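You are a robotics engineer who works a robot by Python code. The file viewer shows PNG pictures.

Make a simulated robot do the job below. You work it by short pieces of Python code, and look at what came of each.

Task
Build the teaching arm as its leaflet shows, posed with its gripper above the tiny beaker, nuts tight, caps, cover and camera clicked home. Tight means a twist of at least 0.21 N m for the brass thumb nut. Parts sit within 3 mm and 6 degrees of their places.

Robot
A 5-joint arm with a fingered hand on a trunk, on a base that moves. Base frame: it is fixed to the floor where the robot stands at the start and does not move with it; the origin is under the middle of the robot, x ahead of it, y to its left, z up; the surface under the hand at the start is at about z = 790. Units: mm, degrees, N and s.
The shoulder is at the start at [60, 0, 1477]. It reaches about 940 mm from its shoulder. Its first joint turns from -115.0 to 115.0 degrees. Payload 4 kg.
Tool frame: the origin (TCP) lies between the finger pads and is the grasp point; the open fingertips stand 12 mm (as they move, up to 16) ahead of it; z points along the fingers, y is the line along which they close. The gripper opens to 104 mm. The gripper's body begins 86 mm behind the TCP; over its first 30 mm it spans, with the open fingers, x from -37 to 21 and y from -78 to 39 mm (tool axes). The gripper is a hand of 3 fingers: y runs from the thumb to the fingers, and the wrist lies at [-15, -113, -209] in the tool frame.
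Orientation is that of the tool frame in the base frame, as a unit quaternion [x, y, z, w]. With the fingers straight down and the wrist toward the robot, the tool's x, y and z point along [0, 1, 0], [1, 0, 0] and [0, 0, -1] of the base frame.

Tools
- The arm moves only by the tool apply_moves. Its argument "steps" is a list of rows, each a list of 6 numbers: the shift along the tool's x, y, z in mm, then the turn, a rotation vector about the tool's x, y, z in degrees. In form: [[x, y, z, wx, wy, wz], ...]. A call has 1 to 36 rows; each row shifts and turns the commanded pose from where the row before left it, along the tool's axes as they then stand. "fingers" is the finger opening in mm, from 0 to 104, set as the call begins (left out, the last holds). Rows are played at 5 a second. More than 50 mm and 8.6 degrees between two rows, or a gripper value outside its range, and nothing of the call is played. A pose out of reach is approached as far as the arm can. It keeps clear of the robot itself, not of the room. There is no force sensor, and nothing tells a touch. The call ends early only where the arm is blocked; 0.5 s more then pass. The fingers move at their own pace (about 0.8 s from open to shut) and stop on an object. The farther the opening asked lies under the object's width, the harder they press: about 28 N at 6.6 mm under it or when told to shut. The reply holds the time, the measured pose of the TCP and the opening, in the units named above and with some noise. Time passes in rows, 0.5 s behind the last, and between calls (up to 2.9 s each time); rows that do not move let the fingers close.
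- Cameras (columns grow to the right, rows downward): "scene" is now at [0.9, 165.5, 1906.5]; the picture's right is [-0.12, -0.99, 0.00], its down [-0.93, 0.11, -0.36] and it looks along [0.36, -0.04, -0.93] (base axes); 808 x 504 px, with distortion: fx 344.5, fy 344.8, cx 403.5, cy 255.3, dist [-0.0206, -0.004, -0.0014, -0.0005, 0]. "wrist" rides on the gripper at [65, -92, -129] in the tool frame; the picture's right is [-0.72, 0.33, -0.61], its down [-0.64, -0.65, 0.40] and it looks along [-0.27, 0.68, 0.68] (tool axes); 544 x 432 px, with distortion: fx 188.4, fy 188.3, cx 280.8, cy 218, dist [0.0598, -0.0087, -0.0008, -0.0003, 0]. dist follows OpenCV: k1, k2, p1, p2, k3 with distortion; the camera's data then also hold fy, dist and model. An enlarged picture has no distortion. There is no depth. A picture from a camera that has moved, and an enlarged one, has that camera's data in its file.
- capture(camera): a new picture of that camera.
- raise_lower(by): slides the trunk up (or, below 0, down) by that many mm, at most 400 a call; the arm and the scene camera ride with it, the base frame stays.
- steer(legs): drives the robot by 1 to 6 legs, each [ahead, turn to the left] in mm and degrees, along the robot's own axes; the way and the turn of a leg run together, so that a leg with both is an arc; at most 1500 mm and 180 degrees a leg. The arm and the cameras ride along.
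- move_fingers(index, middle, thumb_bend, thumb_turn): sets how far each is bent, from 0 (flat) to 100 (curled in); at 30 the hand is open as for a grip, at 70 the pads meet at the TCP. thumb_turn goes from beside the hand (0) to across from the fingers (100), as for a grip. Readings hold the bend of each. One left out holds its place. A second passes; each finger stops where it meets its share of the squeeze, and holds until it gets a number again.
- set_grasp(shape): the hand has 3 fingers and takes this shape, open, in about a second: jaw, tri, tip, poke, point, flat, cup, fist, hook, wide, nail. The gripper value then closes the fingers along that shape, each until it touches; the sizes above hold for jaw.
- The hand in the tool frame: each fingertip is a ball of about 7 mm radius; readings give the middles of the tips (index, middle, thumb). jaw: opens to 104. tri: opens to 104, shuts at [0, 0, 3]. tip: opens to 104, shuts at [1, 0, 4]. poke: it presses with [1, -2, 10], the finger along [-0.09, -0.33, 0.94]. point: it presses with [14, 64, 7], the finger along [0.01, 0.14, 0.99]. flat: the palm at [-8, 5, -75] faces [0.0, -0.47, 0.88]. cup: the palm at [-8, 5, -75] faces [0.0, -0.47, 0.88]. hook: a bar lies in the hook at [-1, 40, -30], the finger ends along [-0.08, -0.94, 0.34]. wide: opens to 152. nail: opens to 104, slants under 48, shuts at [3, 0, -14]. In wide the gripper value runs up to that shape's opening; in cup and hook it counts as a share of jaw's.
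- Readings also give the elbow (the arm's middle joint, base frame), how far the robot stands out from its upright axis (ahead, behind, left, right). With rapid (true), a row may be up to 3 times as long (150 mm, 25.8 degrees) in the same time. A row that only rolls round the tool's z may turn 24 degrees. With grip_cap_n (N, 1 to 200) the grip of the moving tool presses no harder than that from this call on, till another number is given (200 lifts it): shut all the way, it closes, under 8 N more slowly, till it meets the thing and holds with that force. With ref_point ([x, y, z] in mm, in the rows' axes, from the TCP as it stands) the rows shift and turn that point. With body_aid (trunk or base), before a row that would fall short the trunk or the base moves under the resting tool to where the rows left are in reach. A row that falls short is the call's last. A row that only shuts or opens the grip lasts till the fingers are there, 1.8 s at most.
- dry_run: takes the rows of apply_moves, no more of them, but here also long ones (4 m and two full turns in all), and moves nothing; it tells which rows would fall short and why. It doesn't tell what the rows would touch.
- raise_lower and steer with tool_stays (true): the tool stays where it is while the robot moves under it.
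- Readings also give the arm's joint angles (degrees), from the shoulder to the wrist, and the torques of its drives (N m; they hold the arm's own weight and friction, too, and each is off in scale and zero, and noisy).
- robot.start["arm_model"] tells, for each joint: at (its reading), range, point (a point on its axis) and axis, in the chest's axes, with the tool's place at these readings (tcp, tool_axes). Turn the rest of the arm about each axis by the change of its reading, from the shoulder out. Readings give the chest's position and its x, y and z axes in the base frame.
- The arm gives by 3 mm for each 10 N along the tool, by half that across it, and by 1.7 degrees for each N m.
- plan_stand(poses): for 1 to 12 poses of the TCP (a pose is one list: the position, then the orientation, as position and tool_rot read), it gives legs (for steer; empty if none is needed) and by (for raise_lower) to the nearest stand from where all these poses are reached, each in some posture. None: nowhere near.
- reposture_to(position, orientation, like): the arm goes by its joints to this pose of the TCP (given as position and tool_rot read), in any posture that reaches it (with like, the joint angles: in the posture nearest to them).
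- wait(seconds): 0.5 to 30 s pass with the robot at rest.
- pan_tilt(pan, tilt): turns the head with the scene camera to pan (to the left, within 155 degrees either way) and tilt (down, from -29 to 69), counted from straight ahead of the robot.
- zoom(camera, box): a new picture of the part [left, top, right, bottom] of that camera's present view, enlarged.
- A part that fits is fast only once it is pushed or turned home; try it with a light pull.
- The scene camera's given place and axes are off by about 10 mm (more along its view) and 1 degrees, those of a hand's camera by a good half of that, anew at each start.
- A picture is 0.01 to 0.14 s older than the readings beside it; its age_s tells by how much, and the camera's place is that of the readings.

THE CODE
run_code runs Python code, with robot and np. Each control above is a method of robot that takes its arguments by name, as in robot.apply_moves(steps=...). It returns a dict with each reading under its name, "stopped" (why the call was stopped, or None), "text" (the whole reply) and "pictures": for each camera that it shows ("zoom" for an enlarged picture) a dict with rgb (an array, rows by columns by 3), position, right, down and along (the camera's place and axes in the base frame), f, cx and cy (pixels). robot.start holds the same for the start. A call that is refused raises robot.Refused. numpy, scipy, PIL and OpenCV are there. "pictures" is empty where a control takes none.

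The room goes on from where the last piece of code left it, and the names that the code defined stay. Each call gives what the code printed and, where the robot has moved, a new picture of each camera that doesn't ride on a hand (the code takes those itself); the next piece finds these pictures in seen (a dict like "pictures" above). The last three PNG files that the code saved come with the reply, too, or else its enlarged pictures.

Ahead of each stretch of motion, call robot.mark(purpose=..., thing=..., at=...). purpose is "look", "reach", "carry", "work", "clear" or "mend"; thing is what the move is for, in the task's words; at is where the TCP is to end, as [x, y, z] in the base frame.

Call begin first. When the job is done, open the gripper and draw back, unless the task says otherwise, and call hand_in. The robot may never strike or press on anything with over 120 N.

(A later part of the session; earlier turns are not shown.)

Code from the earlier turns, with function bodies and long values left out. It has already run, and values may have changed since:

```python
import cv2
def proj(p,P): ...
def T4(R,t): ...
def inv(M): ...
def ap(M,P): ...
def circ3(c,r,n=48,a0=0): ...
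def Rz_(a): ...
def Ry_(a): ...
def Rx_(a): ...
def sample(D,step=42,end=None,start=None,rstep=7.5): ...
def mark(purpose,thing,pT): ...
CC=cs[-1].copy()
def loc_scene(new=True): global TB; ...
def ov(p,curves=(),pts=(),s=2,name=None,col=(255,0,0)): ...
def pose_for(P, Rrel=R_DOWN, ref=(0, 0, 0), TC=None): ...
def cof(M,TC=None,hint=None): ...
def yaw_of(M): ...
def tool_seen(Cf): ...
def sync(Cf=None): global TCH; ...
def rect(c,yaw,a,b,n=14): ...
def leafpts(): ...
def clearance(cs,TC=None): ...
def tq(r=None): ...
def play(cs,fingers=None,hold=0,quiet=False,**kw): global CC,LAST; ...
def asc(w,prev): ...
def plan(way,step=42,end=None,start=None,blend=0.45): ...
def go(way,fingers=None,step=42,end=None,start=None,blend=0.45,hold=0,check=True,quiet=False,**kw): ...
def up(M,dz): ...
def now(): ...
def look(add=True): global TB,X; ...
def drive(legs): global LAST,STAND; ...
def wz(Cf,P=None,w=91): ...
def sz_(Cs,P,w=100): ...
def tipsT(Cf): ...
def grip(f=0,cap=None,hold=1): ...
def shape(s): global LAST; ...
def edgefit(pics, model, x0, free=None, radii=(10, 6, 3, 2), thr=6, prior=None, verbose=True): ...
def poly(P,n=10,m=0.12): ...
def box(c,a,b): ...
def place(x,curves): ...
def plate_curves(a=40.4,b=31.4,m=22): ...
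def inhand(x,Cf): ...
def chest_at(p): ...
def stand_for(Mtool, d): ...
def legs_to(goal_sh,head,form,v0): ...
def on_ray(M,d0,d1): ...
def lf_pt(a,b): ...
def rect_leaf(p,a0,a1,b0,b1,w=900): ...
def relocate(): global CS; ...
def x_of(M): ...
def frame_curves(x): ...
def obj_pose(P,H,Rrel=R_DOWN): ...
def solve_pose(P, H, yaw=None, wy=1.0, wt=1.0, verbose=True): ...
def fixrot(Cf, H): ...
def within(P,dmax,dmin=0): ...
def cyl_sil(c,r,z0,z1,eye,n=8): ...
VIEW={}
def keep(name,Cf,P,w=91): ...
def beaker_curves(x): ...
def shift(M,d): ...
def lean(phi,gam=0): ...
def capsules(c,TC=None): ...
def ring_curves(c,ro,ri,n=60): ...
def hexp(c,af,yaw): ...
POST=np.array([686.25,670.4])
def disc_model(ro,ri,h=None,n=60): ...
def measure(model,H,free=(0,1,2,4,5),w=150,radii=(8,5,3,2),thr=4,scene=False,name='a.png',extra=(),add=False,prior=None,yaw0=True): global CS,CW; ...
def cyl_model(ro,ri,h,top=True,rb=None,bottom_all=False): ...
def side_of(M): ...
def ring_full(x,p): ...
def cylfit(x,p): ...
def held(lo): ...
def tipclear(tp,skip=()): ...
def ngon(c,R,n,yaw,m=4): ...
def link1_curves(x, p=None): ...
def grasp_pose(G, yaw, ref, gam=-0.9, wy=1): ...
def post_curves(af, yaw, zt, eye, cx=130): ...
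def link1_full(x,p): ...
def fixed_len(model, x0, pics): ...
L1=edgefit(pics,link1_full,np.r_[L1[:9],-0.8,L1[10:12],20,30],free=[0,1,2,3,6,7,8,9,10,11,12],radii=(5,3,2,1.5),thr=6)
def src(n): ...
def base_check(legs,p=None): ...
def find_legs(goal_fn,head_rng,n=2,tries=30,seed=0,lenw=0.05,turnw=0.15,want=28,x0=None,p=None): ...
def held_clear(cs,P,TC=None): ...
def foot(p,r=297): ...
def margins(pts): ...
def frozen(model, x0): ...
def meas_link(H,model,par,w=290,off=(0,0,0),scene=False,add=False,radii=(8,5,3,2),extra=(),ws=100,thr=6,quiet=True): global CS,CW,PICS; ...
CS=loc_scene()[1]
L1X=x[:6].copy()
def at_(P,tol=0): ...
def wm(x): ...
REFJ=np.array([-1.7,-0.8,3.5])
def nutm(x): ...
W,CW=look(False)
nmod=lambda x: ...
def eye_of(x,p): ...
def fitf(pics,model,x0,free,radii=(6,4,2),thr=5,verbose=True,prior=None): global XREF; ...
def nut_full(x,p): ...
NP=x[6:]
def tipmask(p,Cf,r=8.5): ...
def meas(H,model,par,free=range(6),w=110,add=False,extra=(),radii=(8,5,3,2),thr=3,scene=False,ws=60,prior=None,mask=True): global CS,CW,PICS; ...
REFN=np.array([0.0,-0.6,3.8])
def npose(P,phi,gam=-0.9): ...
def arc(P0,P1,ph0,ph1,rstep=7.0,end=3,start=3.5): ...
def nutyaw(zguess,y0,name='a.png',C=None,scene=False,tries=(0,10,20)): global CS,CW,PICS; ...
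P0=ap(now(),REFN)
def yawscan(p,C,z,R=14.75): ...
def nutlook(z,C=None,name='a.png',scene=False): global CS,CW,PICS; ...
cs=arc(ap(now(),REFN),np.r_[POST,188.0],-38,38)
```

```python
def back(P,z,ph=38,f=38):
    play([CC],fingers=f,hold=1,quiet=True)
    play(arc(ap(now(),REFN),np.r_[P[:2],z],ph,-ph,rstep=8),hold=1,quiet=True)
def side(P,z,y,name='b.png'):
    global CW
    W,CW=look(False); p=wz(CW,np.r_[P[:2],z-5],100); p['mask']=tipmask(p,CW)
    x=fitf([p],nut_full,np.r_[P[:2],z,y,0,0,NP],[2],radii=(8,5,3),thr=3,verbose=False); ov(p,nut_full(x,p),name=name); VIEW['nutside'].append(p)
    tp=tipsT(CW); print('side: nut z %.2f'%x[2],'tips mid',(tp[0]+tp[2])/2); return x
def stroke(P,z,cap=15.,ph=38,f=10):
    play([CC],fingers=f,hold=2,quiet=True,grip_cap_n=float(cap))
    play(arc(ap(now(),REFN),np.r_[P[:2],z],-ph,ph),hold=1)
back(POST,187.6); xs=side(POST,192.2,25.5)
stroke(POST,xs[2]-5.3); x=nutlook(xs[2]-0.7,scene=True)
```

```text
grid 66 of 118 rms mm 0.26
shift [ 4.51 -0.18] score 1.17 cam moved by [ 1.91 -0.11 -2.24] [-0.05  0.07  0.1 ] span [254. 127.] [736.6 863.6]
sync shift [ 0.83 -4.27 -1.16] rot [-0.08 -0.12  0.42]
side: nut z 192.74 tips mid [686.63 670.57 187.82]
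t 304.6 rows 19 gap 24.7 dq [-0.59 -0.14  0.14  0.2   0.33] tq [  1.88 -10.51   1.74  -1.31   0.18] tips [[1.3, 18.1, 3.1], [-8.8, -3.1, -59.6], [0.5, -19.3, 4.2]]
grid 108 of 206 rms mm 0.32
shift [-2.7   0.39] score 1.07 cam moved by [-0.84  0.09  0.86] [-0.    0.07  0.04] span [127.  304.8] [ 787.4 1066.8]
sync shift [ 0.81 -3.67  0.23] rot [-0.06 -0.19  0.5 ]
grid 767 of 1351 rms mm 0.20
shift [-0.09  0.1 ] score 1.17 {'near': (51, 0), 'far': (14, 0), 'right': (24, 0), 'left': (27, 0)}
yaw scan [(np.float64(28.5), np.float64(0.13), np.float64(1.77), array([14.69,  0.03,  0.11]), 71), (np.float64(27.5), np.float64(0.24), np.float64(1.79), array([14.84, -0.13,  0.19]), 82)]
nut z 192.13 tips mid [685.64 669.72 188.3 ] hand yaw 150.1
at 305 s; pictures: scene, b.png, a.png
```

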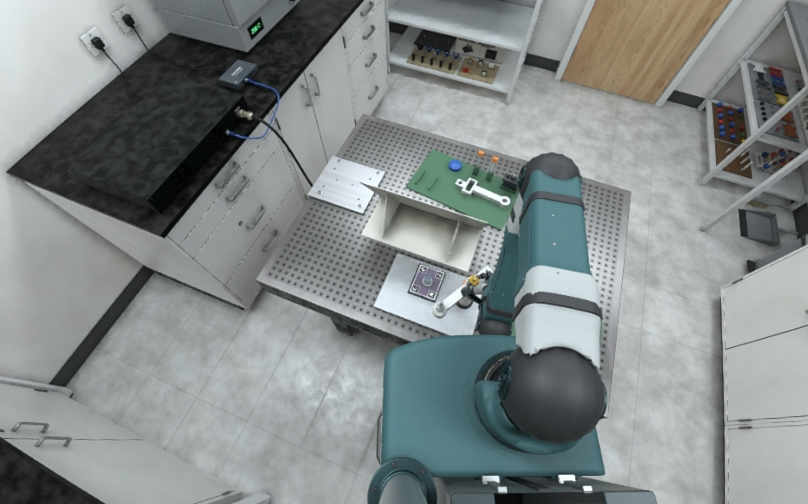

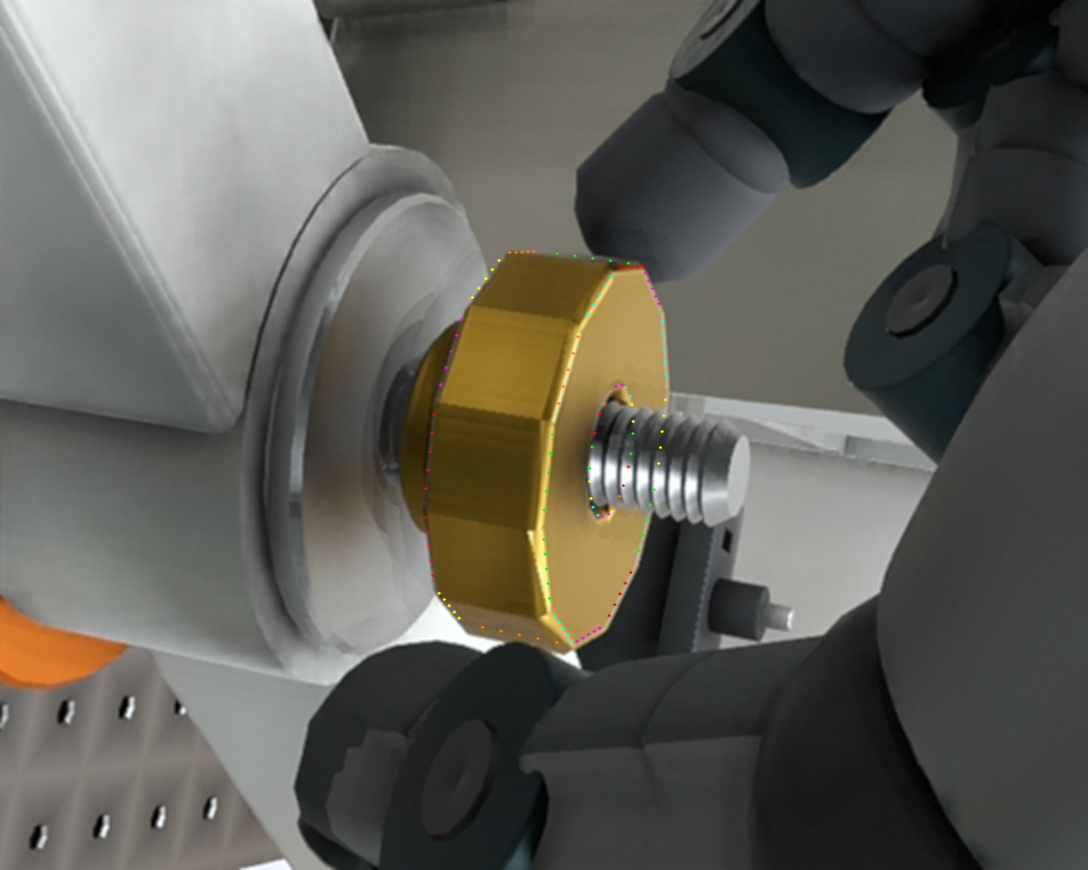

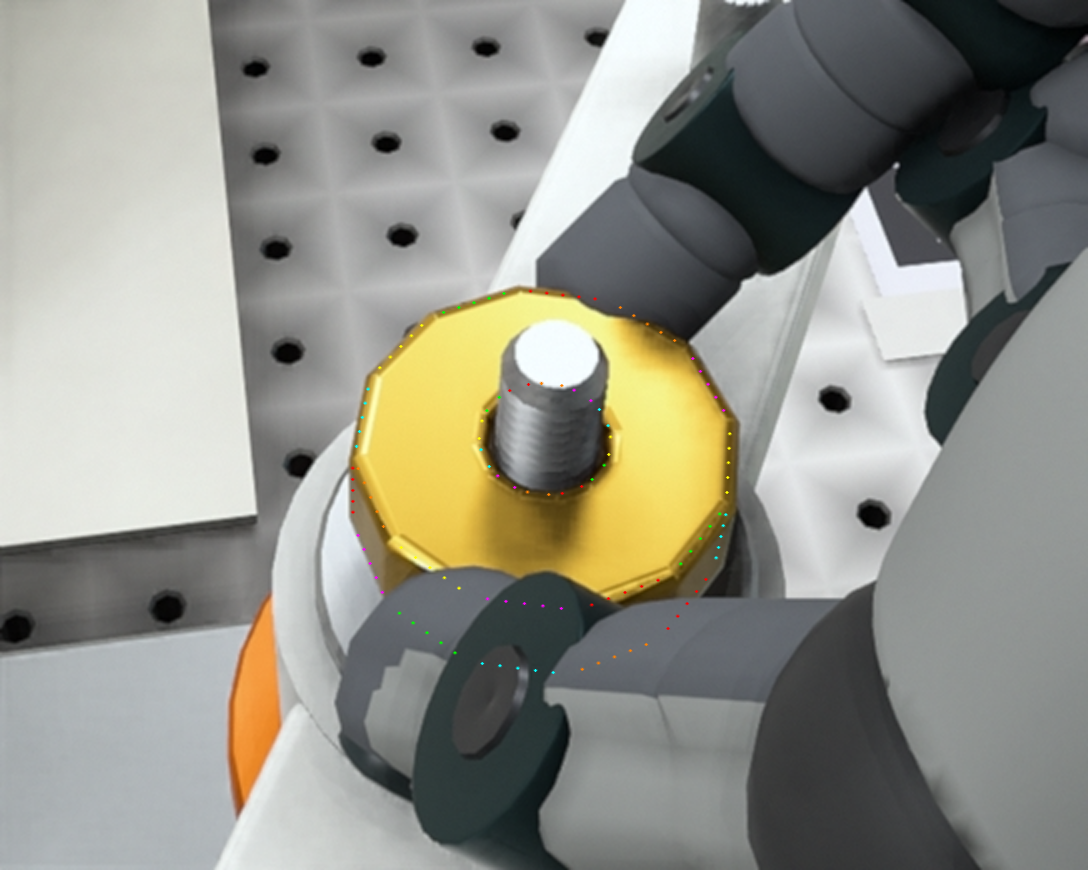

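```python
def nut_stud(x,p):
    cv=nut_full(x[:10],p); return cv+[circ3([x[0],x[1],x[10]],3.1,20)]
def side(P,z,y,name='b.png',zs=202.7):
    global CW
    W,CW=look(False); p=wz(CW,np.r_[P[:2],z-5],100); p['mask']=tipmask(p,CW)
    x=fitf([p],nut_stud,np.r_[P[:2],z,y,0,0,NP,zs],[2,10],radii=(8,5,3),thr=3,verbose=False); ov(p,nut_stud(x,p),name=name); VIEW['nutside'].append(p)
    tp=tipsT(CW); print('side: nut z %.2f stud over nut %.2f'%(x[2],x[10]-x[2]),'tips mid',(tp[0]+tp[2])/2); return x
for p,y in zip(VIEW['nutside'],(22.3,25.5)):
    q=fitf([p],nut_stud,np.r_[POST,193,y,0,0,NP,202.7],[2,10],radii=(8,5,3),thr=3,verbose=False); print(q[10]-q[2])
import io,contextlib
def quiet(f,*a,**k):
    b=io.StringIO()
    with contextlib.redirect_stdout(b): r=f(*a,**k)
    for l in b.getvalue().splitlines():
        if not l.startswith(('grid','shift','sync')): print(l.replace('np.float64',''))
    return r
for i in range(3):
    back(POST,x[2]-4.7); xs=quiet(side,POST,x[2],x[3])
    stroke(POST,xs[2]-5.0); x=quiet(nutlook,xs[2]-0.4)
```

```text
9.769921766152152
10.01293454393118
side: nut z 192.58 stud over nut 10.21 tips mid [686.63 670.65 188.45]
t 314.6 rows 19 gap 23.4 dq [-0.54 -0.39  0.31  0.38  0.23] tq [  1.27 -10.85   1.54  -1.69   0.25] tips [[1.1, 16.7, 4.0], [-8.0, -2.9, -57.7], [1.2, -20.0, 3.1]]
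yaw scan [((1.0), (0.19), (1.79), array([14.63,  0.26,  0.07]), 66)]
nut z 192.19 tips mid [686.08 669.33 188.61] hand yaw 150.1
side: nut z 192.24 stud over nut 10.60 tips mid [688.   670.32 188.32]
t 325.1 rows 19 gap 24.9 dq [-0.6  -0.34  0.41  0.33  0.33] tq [  1.52 -10.81   1.95  -1.24   0.14] tips [[0.7, 17.5, 4.1], [-7.9, -1.4, -57.2], [1.3, -19.8, 2.4]]
yaw scan [((1.5), (0.17), (1.78), array([14.64,  0.19, -0.01]), 64)]
nut z 192.16 tips mid [685.83 669.14 188.24] hand yaw 150.1
side: nut z 191.88 stud over nut 11.04 tips mid [686.22 670.35 187.66]
t 335.5 rows 19 gap 24.4 dq [-0.68 -0.43  0.31  0.31  0.23] tq [  0.37 -10.29   3.12  -0.78   0.06] tips [[0.8, 18.4, 4.4], [-9.4, -2.2, -59.6], [0.6, -19.2, 3.2]]
yaw scan [((0.5), (0.19), (1.79), array([14.63,  0.37,  0.11]), 68)]
nut z 191.44 tips mid [685.86 669.88 187.26] hand yaw 150.2
at 335 s; pictures: scene, b.png, a.png
```

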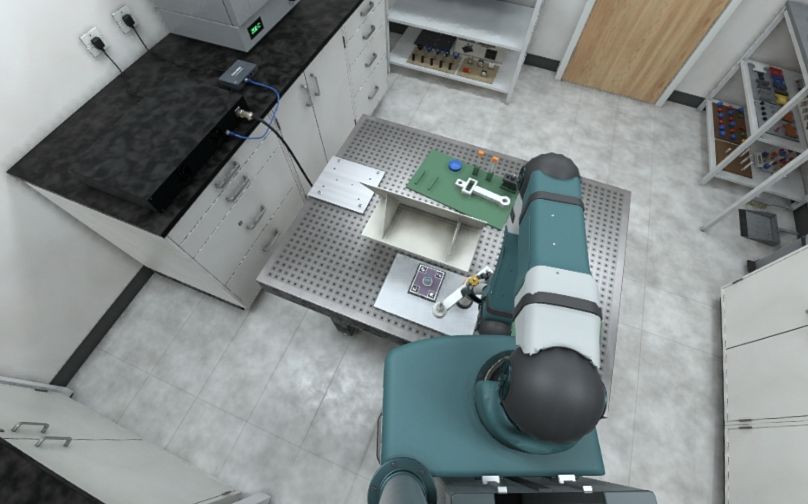

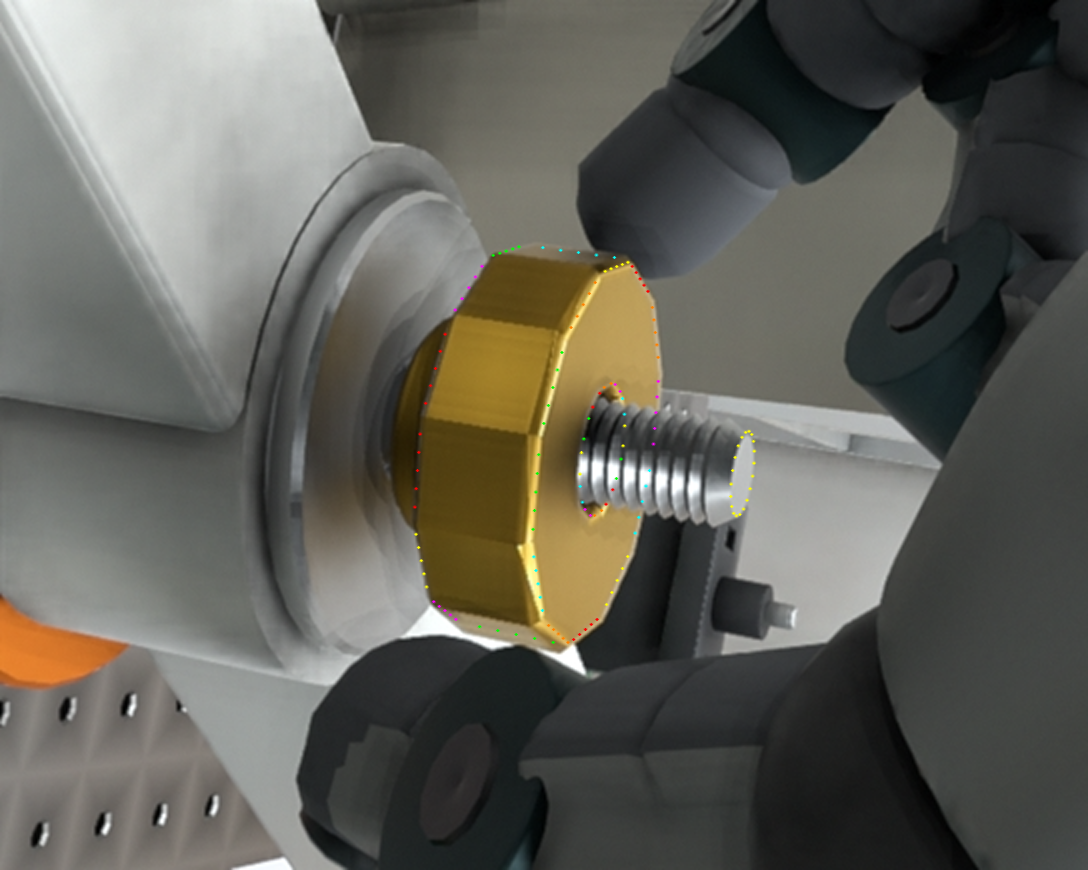

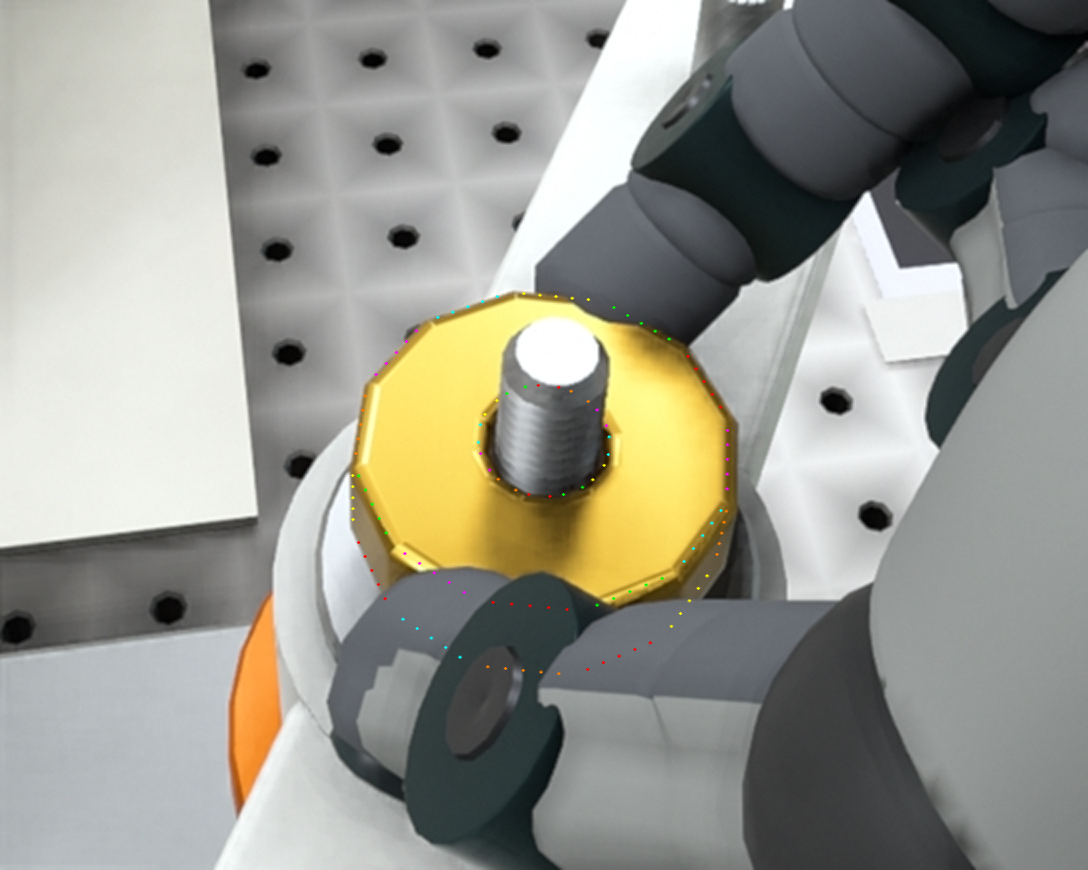

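```python
for i in range(3):
    back(POST,x[2]-4.7); xs=quiet(side,POST,x[2],x[3])
    stroke(POST,xs[2]-5.0,cap=18); x=quiet(nutlook,xs[2]-0.4)
```

```text
side: nut z 191.39 stud over nut 11.38 tips mid [687.44 669.91 187.49]
t 346.2 rows 19 gap 21.5 dq [-0.63 -0.38  0.4   0.07  0.13] tq [  1.53 -10.05   2.63  -0.66   0.04] tips [[0.2, 17.3, 3.8], [-9.2, -1.6, -59.3], [0.7, -20.2, 2.6]]
yaw scan [((29.0), (0.2), (1.81), array([14.68,  0.11,  0.05]), 68)]
nut z 191.43 tips mid [686.26 669.64 187.67] hand yaw 150.2
side: nut z 191.36 stud over nut 11.50 tips mid [686.82 670.87 186.43]
t 356.2 rows 19 gap 24.5 dq [-0.72 -0.5   0.41  0.29  0.33] tq [  1.24 -11.28   1.74  -1.92   0.23] tips [[1.3, 17.2, 3.8], [-8.3, -2.5, -60.0], [0.9, -19.3, 2.6]]
yaw scan [((0.0), (0.22), (1.89), array([14.63,  0.22,  0.02]), 65)]
nut z 190.23 tips mid [685.68 669.09 187.73] hand yaw 150.2
side: nut z 191.10 stud over nut 11.88 tips mid [687.04 671.21 185.34]
t 366.6 rows 19 gap 20.2 dq [-0.64 -0.17  0.22  0.14  0.03] tq [  0.03 -12.22   2.25  -2.58   0.55] tips [[2.7, 16.9, 5.4], [-9.8, -3.0, -57.4], [4.3, -19.7, 3.1]]
yaw scan [((0.5), (0.08), (1.88), array([14.62,  0.14, -0.17]), 54)]
nut z 189.96 tips mid [684.93 667.4  186.35] hand yaw 150.2
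at 367 s; pictures: scene, b.png, a.png
```

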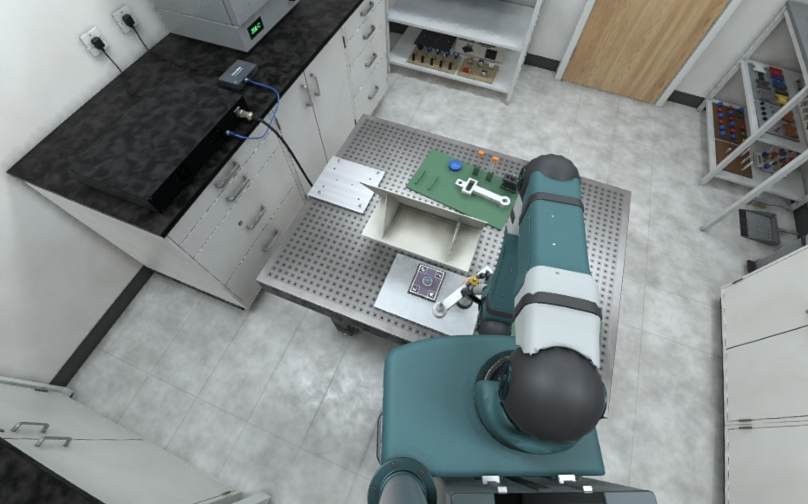

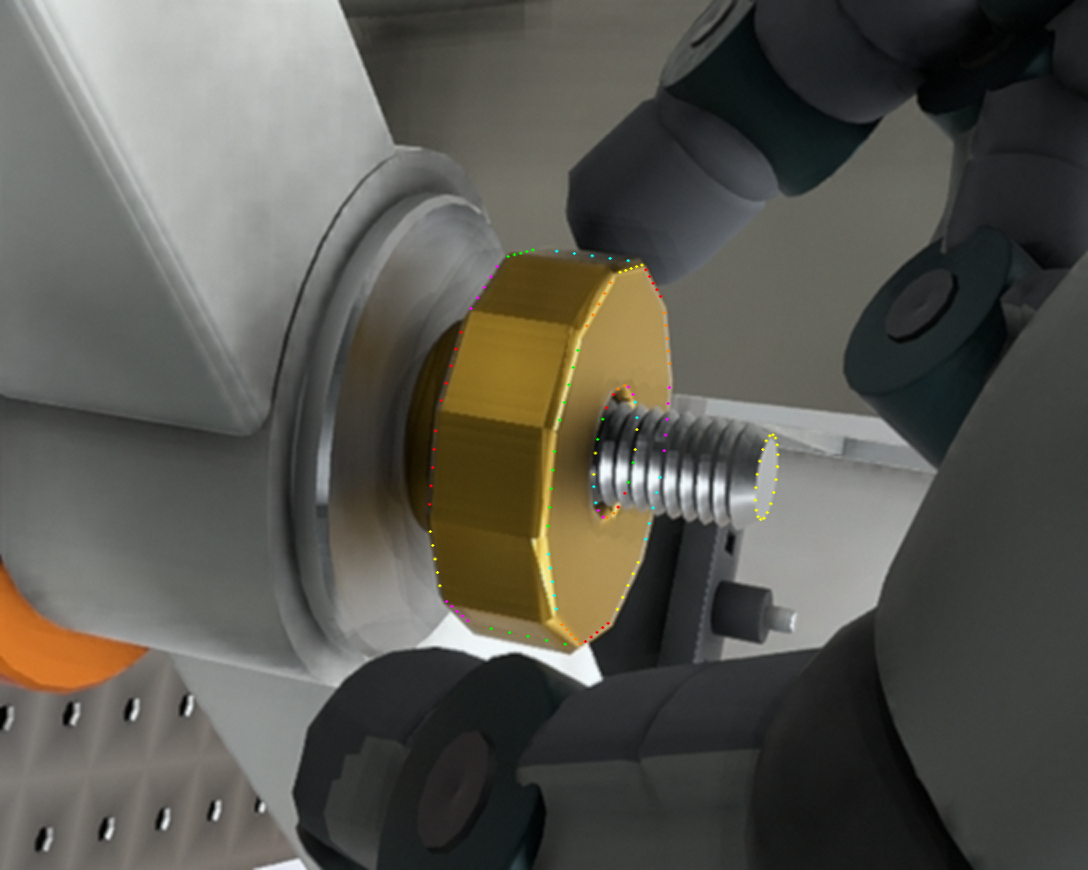

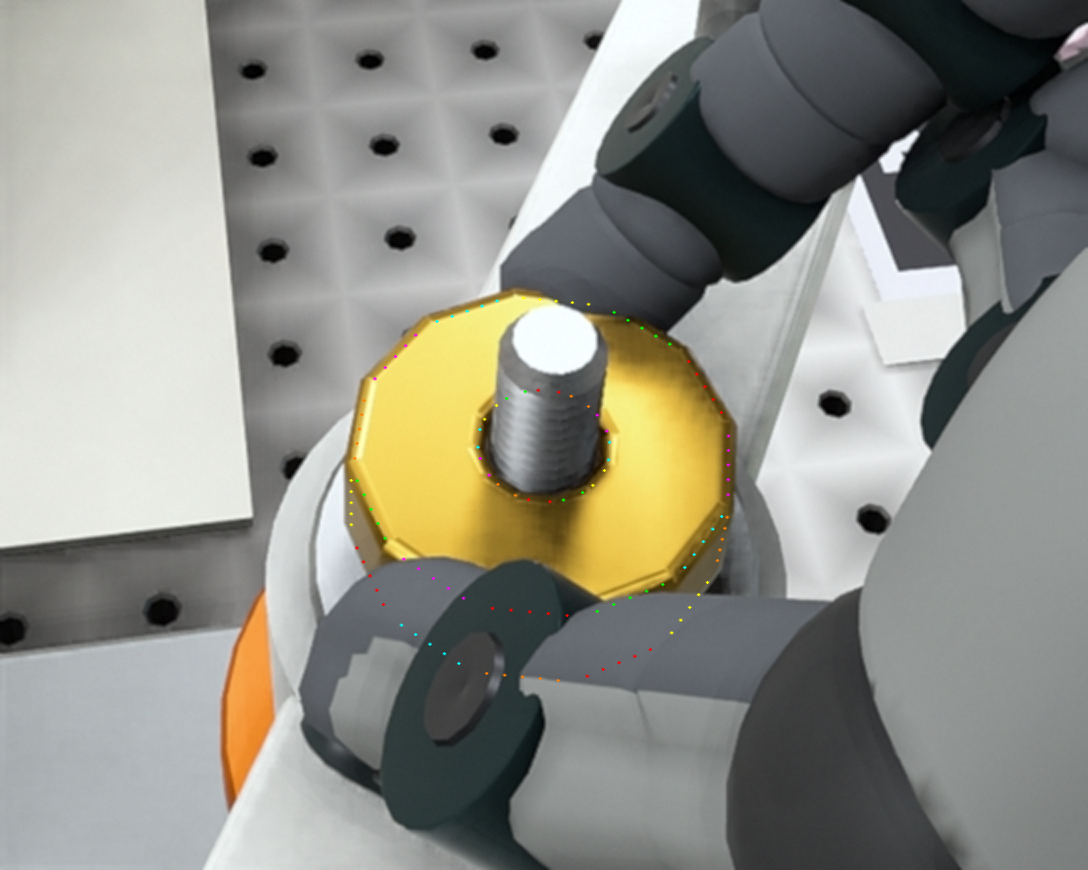

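```python
def vscan(p,C,z):
    # yaw of the nut from the vertical edges between its flats
    im=cv2.GaussianBlur(p['rgb'].astype(np.float32),(0,0),0.8); eye=np.array(p['position'])-[C[0],C[1],z]; a0=np.degrees(np.arctan2(eye[1],eye[0]))
    a=np.arange(a0-62,a0+62,0.5); zz=np.linspace(z-7.5,z-2,12)
    P=np.stack([np.outer(C[0]+14.9*np.cos(np.radians(a)),1+0*zz),np.outer(C[1]+14.9*np.sin(np.radians(a)),1+0*zz),np.outer(1+0*a,zz)],-1)
    U=proj(p,P.reshape(-1,3)).reshape(len(a),len(zz),2).astype(np.float32); v=cv2.remap(im,U[...,0],U[...,1],cv2.INTER_CUBIC).mean(1)
    ye=(np.minimum(v[:,0],v[:,1])-v[:,2])/(v.mean(1)+20); g=np.abs(np.log(v[2:].sum(1)+30)-np.log(v[:-2].sum(1)+30))*((ye[2:]>0.25)&(ye[:-2]>0.25)); a=a[1:-1]
    g=np.minimum(g,0.08)**2; s=(g*np.exp(1j*np.radians(a*12))).sum(); return round(np.degrees(np.angle(s))/12%30,1),round(abs(s)/(g.sum()+1e-12),2)
print([vscan(p,POST,z) for p,z in zip(VIEW['nutside'],(193,192.7,192.6,192.2,191.9,191.4,191.3,191.1))])
play([CC],fingers=38,hold=1,quiet=True)
x=quiet(nutlook,190.7)
play(arc(ap(now(),REFN),np.r_[POST,186.6],38,-24,rstep=8),hold=1)
xs=quiet(side,POST,190.7,x[3]); print(vscan(VIEW['nutside'][-1],POST,xs[2]), yawscan(VIEW['nutside'][-1],POST,xs[2]-.3))
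```

```text
[(np.float64(24.0), np.float64(0.75)), (np.float64(27.9), np.float64(0.85)), (np.float64(0.5), np.float64(0.88)), (np.float64(1.4), np.float64(0.89)), (np.float64(1.0), np.float64(0.88)), (np.float64(1.3), np.float64(0.91)), (np.float64(29.8), np.float64(0.87)), (np.float64(29.6), np.float64(0.88))]
yaw scan [((29.0), (0.2), (1.81), array([14.72,  0.31,  0.02]), 111)]
nut z 189.93 tips mid [686.06 670.36 186.58] hand yaw 150.2
t 371.2 rows 15 gap 39.7 dq [-0.71 -0.74  0.36  0.71  0.38] tq [  0.51 -10.92   2.11  -0.86   0.14] tips [[0.1, 26.5, 5.0], [-9.8, -4.1, -47.3], [0.3, -28.0, 2.9]]
side: nut z 190.99 stud over nut 12.20 tips mid [687.18 669.32 186.09]
(np.float64(28.0), np.float64(0.81)) (np.float64(28.5), np.float64(0.05), np.float64(1.53), array([13.67, -0.93, -0.52]), 30)
at 371 s; pictures: scene, a.png, b.png
```

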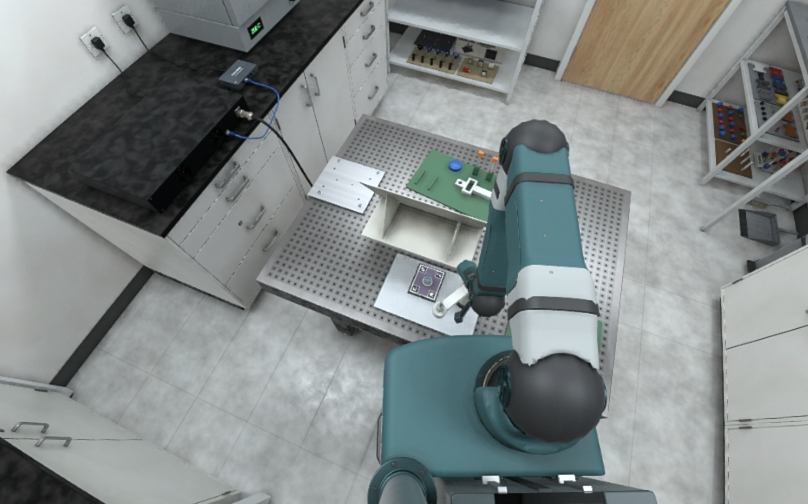

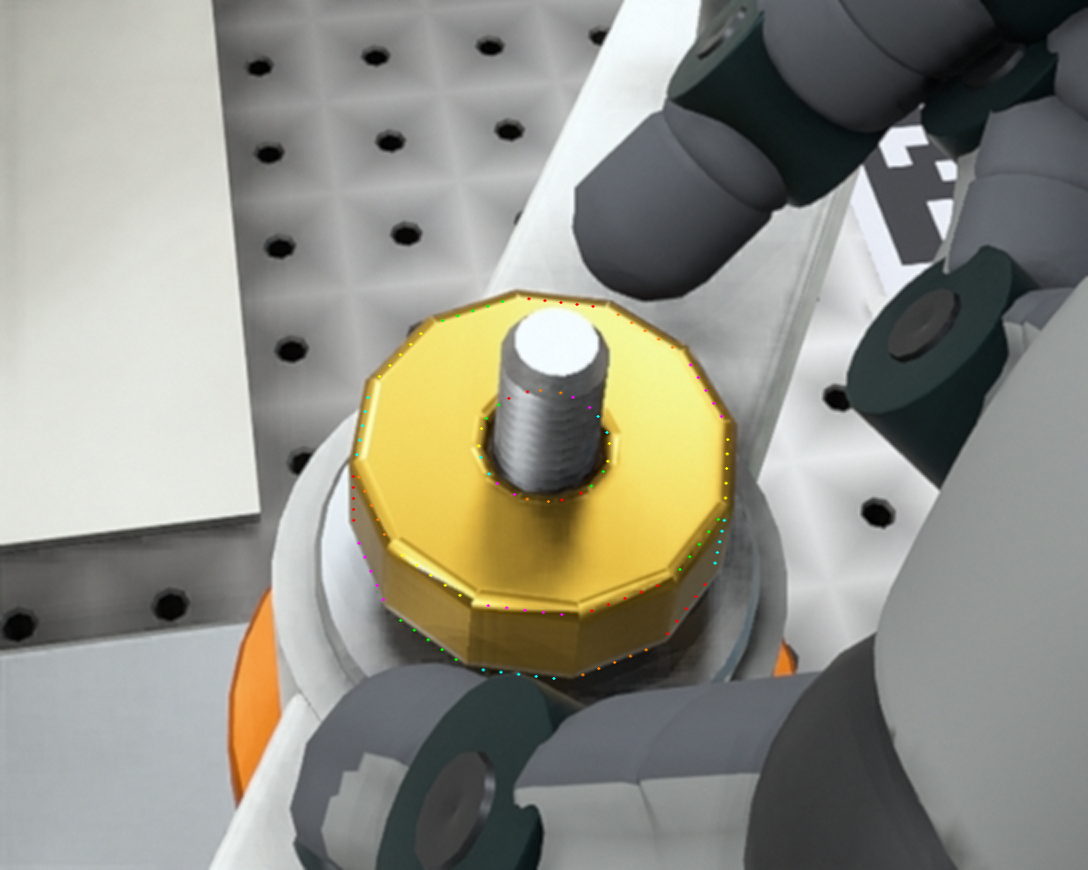

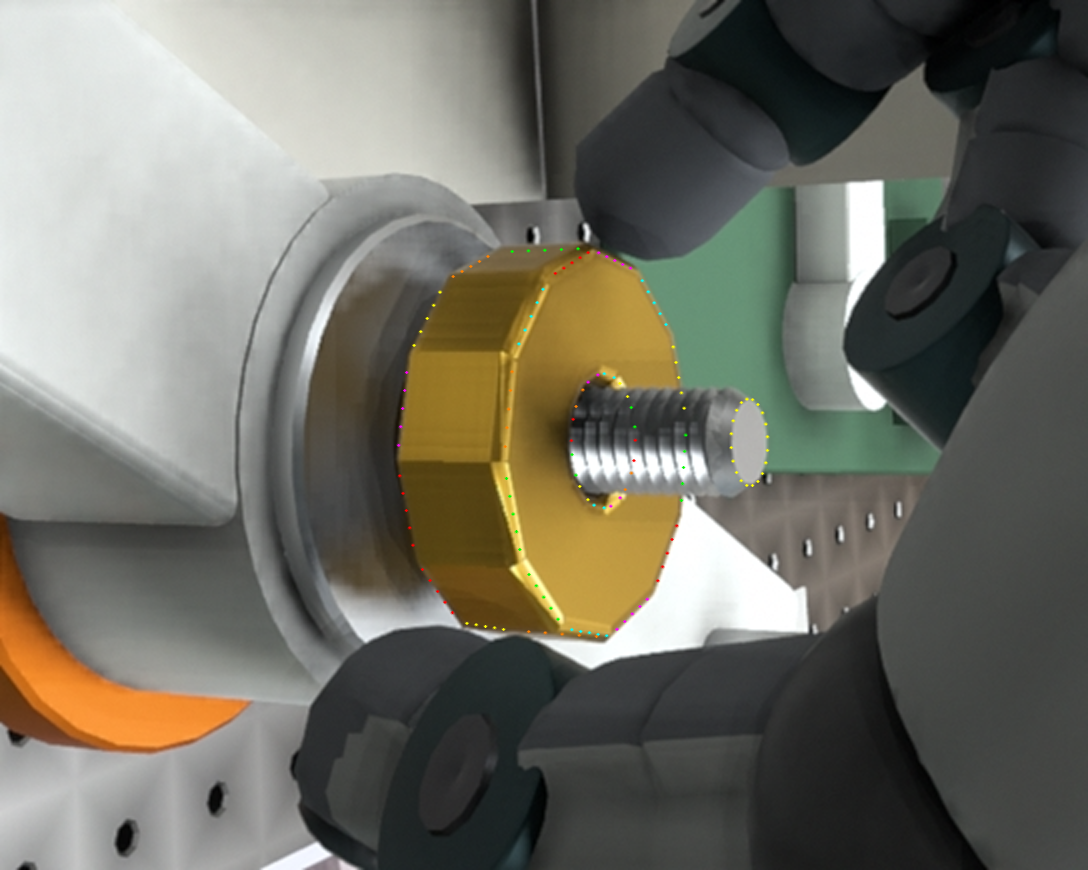

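```python
def both(P,z,name='a.png'):
    global CW
    W,CW=quiet(look,False); p=wz(CW,np.r_[P[:2],z-4],100); p['mask']=tipmask(p,CW)
    v=vscan(p,P,z)
    try: y=yawscan(p,P,z-.3)
    except Exception as e: y=None
    ov(p,nut_full(np.r_[P[:2],z,v[0],0,0,NP],p),name=name); tp=tipsT(CW); d=tp[0]-tp[2]
    print('nut yaw',float(v[0]),float(v[1]),'top scan',y and (float(y[0]),float(y[1]),y[4]),'hand yaw %.1f'%yaw_of(tool_seen(CW)),'tip line %.1f'%(np.degrees(np.arctan2(d[1],d[0]))%360),'mid',(tp[0]+tp[2])/2); return p
mark('work','brass thumb nut',np.r_[POST,186])
play([CC,cof(npose(np.r_[POST,186.2],-24))],fingers=10,hold=3,grip_cap_n=28.)
play(arc(np.r_[POST,186.2],np.r_[POST,186.2],-24,-8,rstep=5),hold=1)
p=both(POST,190.9)
```

```text
t 372.5 rows 4 gap 23.5 dq [-0.81 -0.73  0.43  0.84  0.38] tq [  1.4  -12.04   0.5   -1.38  -0.13] tips [[0.2, 17.7, 3.0], [-9.4, -3.7, -52.8], [1.2, -19.9, 2.6]]
t 374.2 rows 8 gap 22.0 dq [-0.71 -0.38  0.3   0.2   0.18] tq [  1.48 -11.62   0.98  -0.91   0.03] tips [[0.2, 17.7, 3.0], [-9.0, -2.9, -57.5], [1.0, -18.7, 3.6]]
nut yaw 27.0 0.8 top scan (2.5, 0.0, 2) hand yaw 204.4 tip line 203.3 mid [686.48 669.28 186.11]
at 374 s; pictures: scene, a.png
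```

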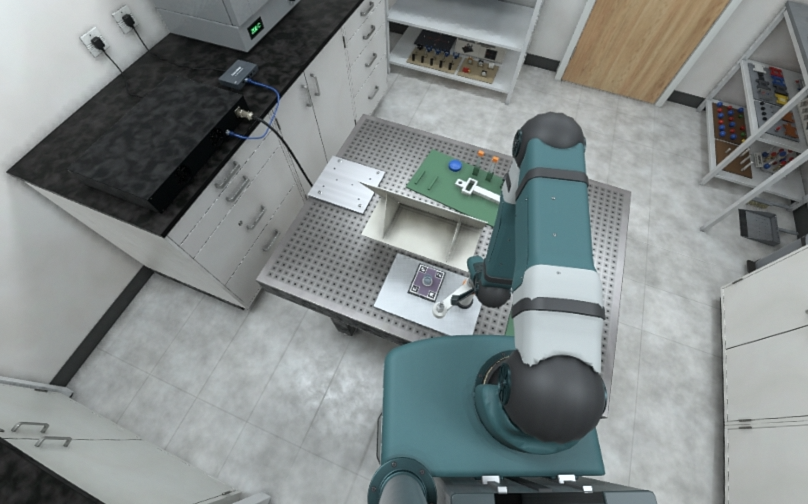

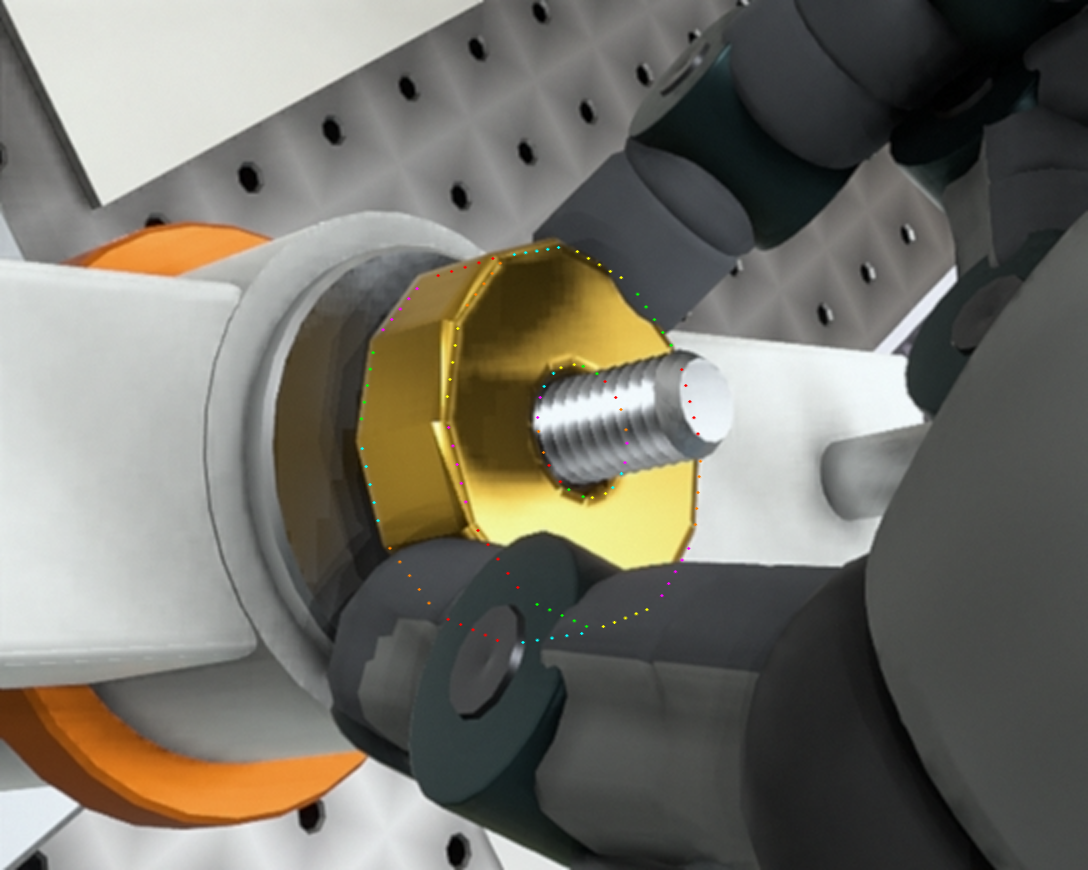

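```python
CS=quiet(loc_scene)[1]
def elbow_model(x,p):
    cv=link1_full(np.r_[x[:6],L1[6:]],p); return [c for c in cv if (ap(inv(T4(Rz_(x[3])@Rx_(x[4])@Ry_(x[5]),x[:3])),c)[:,0]>100).all()]
def elbow_fit(name='b.png'):
    p=sz_(CS,place(L1X,[[130,0,15]])[0],50); x0=L1X.copy(); x=edgefit([p],frozen(elbow_model,x0),x0,free=[3,5],radii=(8,5,3,2)); ov(p,frozen(elbow_model,x)(x,p),s=1.5,name=name); return x
xe=elbow_fit()
```

```text
fit [686.16 670.1  172.89 -29.9    0.     1.29] inl 110 / 128 sd [0.01 0.03]
at 374 s; pictures: b.png
```

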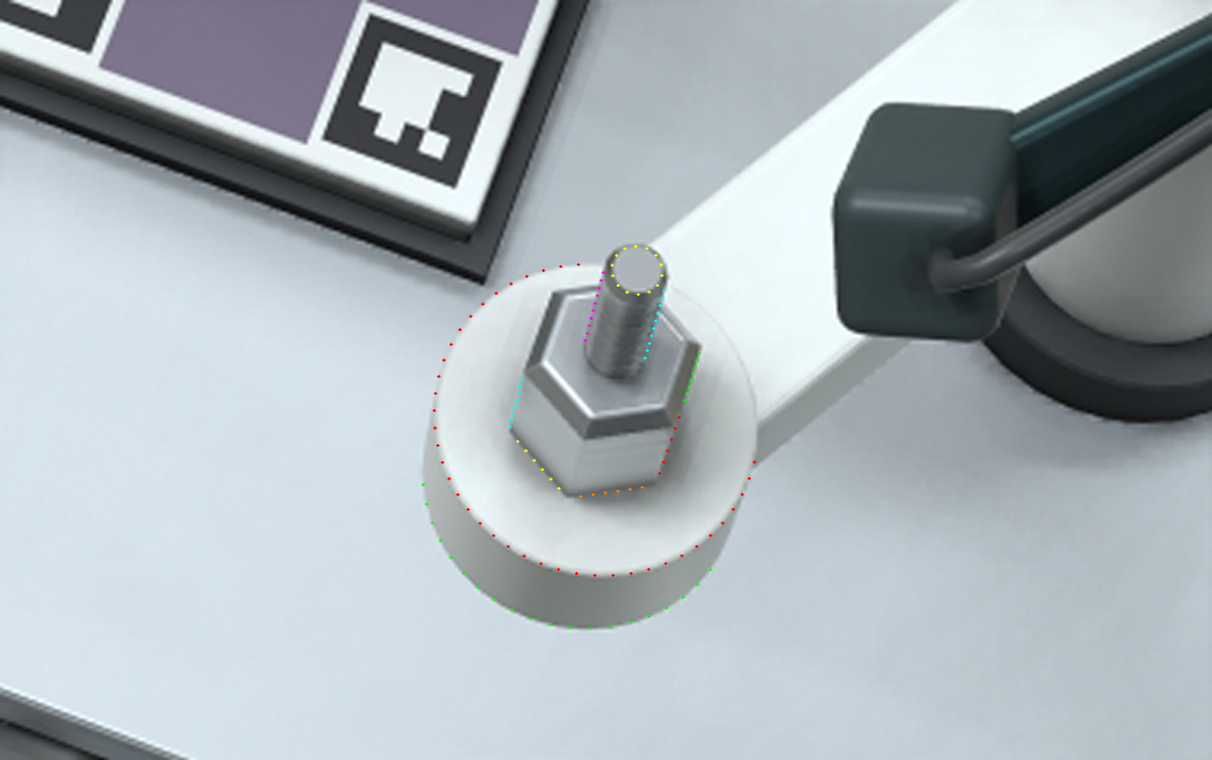

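```python
def jpose(P,phi): return pose_for(P,lean(phi,-0.9),REFJ)
mark('work','brass thumb nut',np.r_[POST,186])
play([CC],fingers=40,hold=1,quiet=True)
go([jpose(np.r_[POST,222],-12)],step=20,end=10,quiet=True)
shape('jaw')
go([jpose(np.r_[POST,186.3],-12)],fingers=42,step=12,end=5,hold=1)
W,CW=quiet(look,False); print(tipsT(CW)); p=wz(CW,np.r_[POST,187],100); print(vscan(p,POST,190.9)); ov(p,nut_full(np.r_[POST,190.9,vscan(p,POST,190.9)[0],0,0,NP],p),name='a.png')
```

```text
jaw t 377.5 gap 96.1 tips [[6.2, 58.0, 2.5], [-11.7, 53.1, 4.2], [0.0, -59.3, 1.8]]
clear {'leaflet': (116, 'palm'), 'post': (30, 'palm'), 'link1': (56, 'palm')}
t 379.0 rows 5 gap 42.6 dq [-0.63 -0.82  0.35  0.86  0.48] tq [ -0.27 -11.2    1.61  -0.75   0.1 ] tips [[5.6, 27.3, 4.1], [-10.5, 27.9, 3.7], [0.1, -28.8, 1.8]]
[[664.71 650.86 185.57]
 [656.42 664.18 189.25]
 [710.95 683.05 188.38]]
(np.float64(29.1), np.float64(0.84))
at 379 s; pictures: scene, a.png
```

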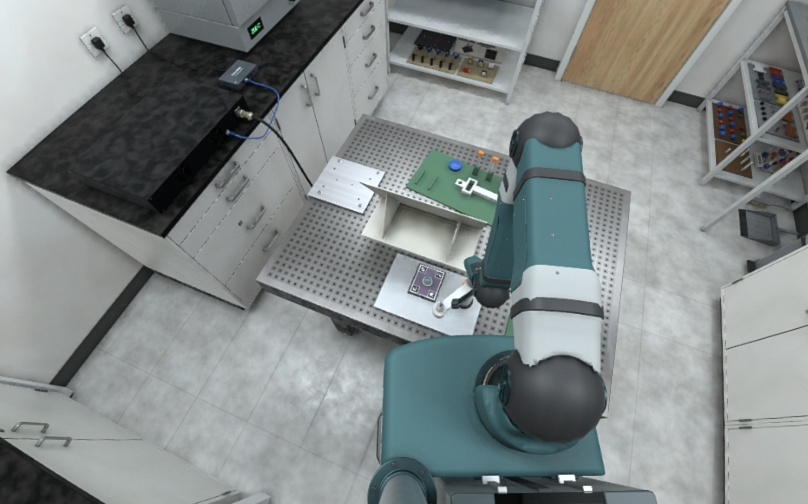

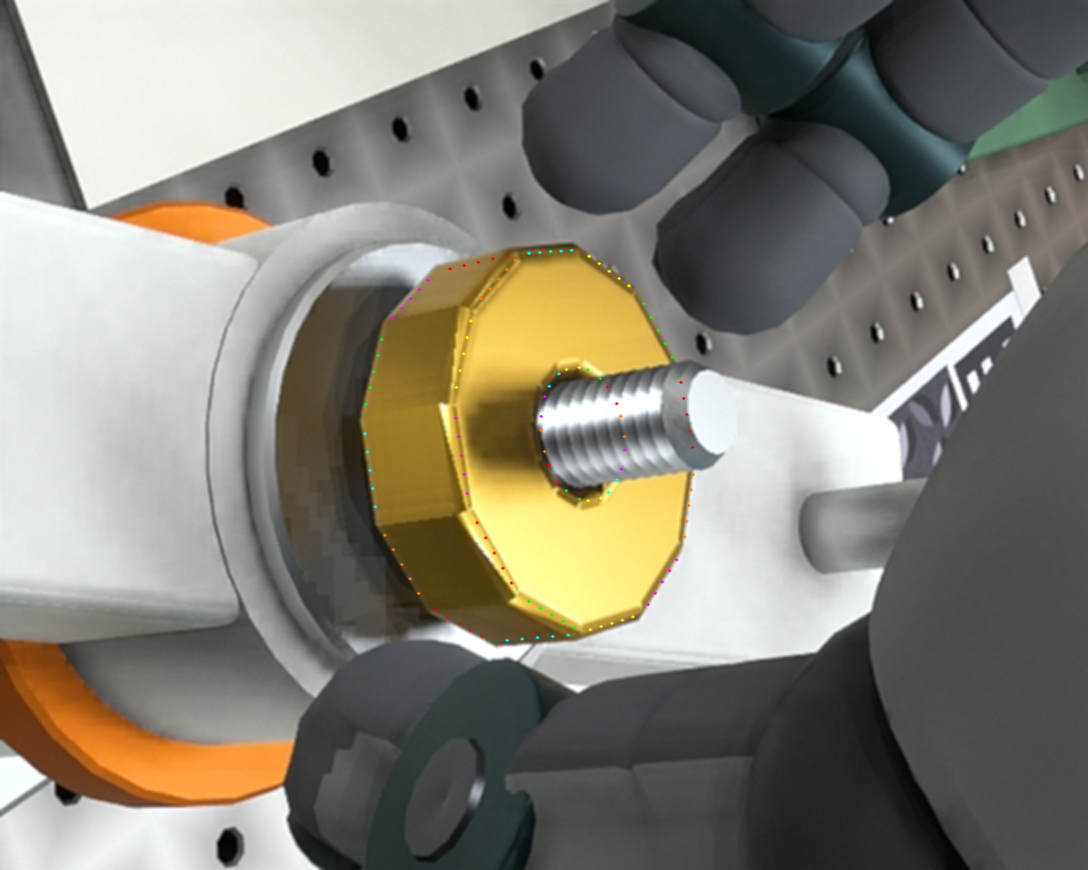

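```python
def jarc(P,ph0,ph1,rstep=4.0):
    D=np.array([cof(jpose(np.array(P),ph0+(ph1-ph0)*t)) for t in np.linspace(0,1,60)]); D+=np.outer(np.clip(1-np.linspace(0,1,60)*4,0,1),CC-D[0])
    return sample(D,42,3*42/7.5,3*42/7.5,rstep)
PN=np.r_[POST,186.2]
play([CC,cof(jpose(PN,-12))],fingers=0,hold=3,grip_cap_n=200.)
p=both(POST,190.9,'a.png')
play(jarc(PN,-12,0)); p=both(POST,190.9,'b.png')
play(jarc(PN,0,13)); p=both(POST,190.9,'c.png')
```

```text
t 380.3 rows 4 gap 22.9 dq [-0.62 -0.75  0.37  0.78  0.58] tq [ -0.09 -10.58   2.03  -0.69   0.14] tips [[6.6, 16.4, 4.5], [-11.0, 15.8, 3.3], [0.0, -19.4, 2.6]]
nut yaw 28.9 0.84 top scan (0.0, nan, 0) hand yaw 209.9 tip line 219.5 mid [689.38 666.3  184.97]
t 382.2 rows 7 gap 17.0 dq [-0.66 -0.3   0.45 -0.14  0.1 ] tq [ -1.62 -11.     0.82  -1.03   0.3 ] tips [[13.7, 11.9, 2.8], [-10.9, 14.3, 2.5], [0.5, -18.6, 1.7]]
nut yaw 16.3 0.88 top scan (18.0, 0.08, 14) hand yaw 193.0 tip line 216.3 mid [691.77 663.62 186.6 ]
t 384.1 rows 7 gap 16.2 dq [-0.6  -0.26  0.09  0.04  0.21] tq [  6.2  -11.29   2.58  -1.    -0.25] tips [[10.3, 12.0, 2.8], [-11.8, 13.0, 1.8], [8.2, -18.0, 2.2]]
nut yaw 16.3 0.96 top scan (0.0, nan, 0) hand yaw 174.7 tip line 178.9 mid [685.55 658.41 188.4 ]
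at 384 s; pictures: scene, a.png, b.png, c.png
```

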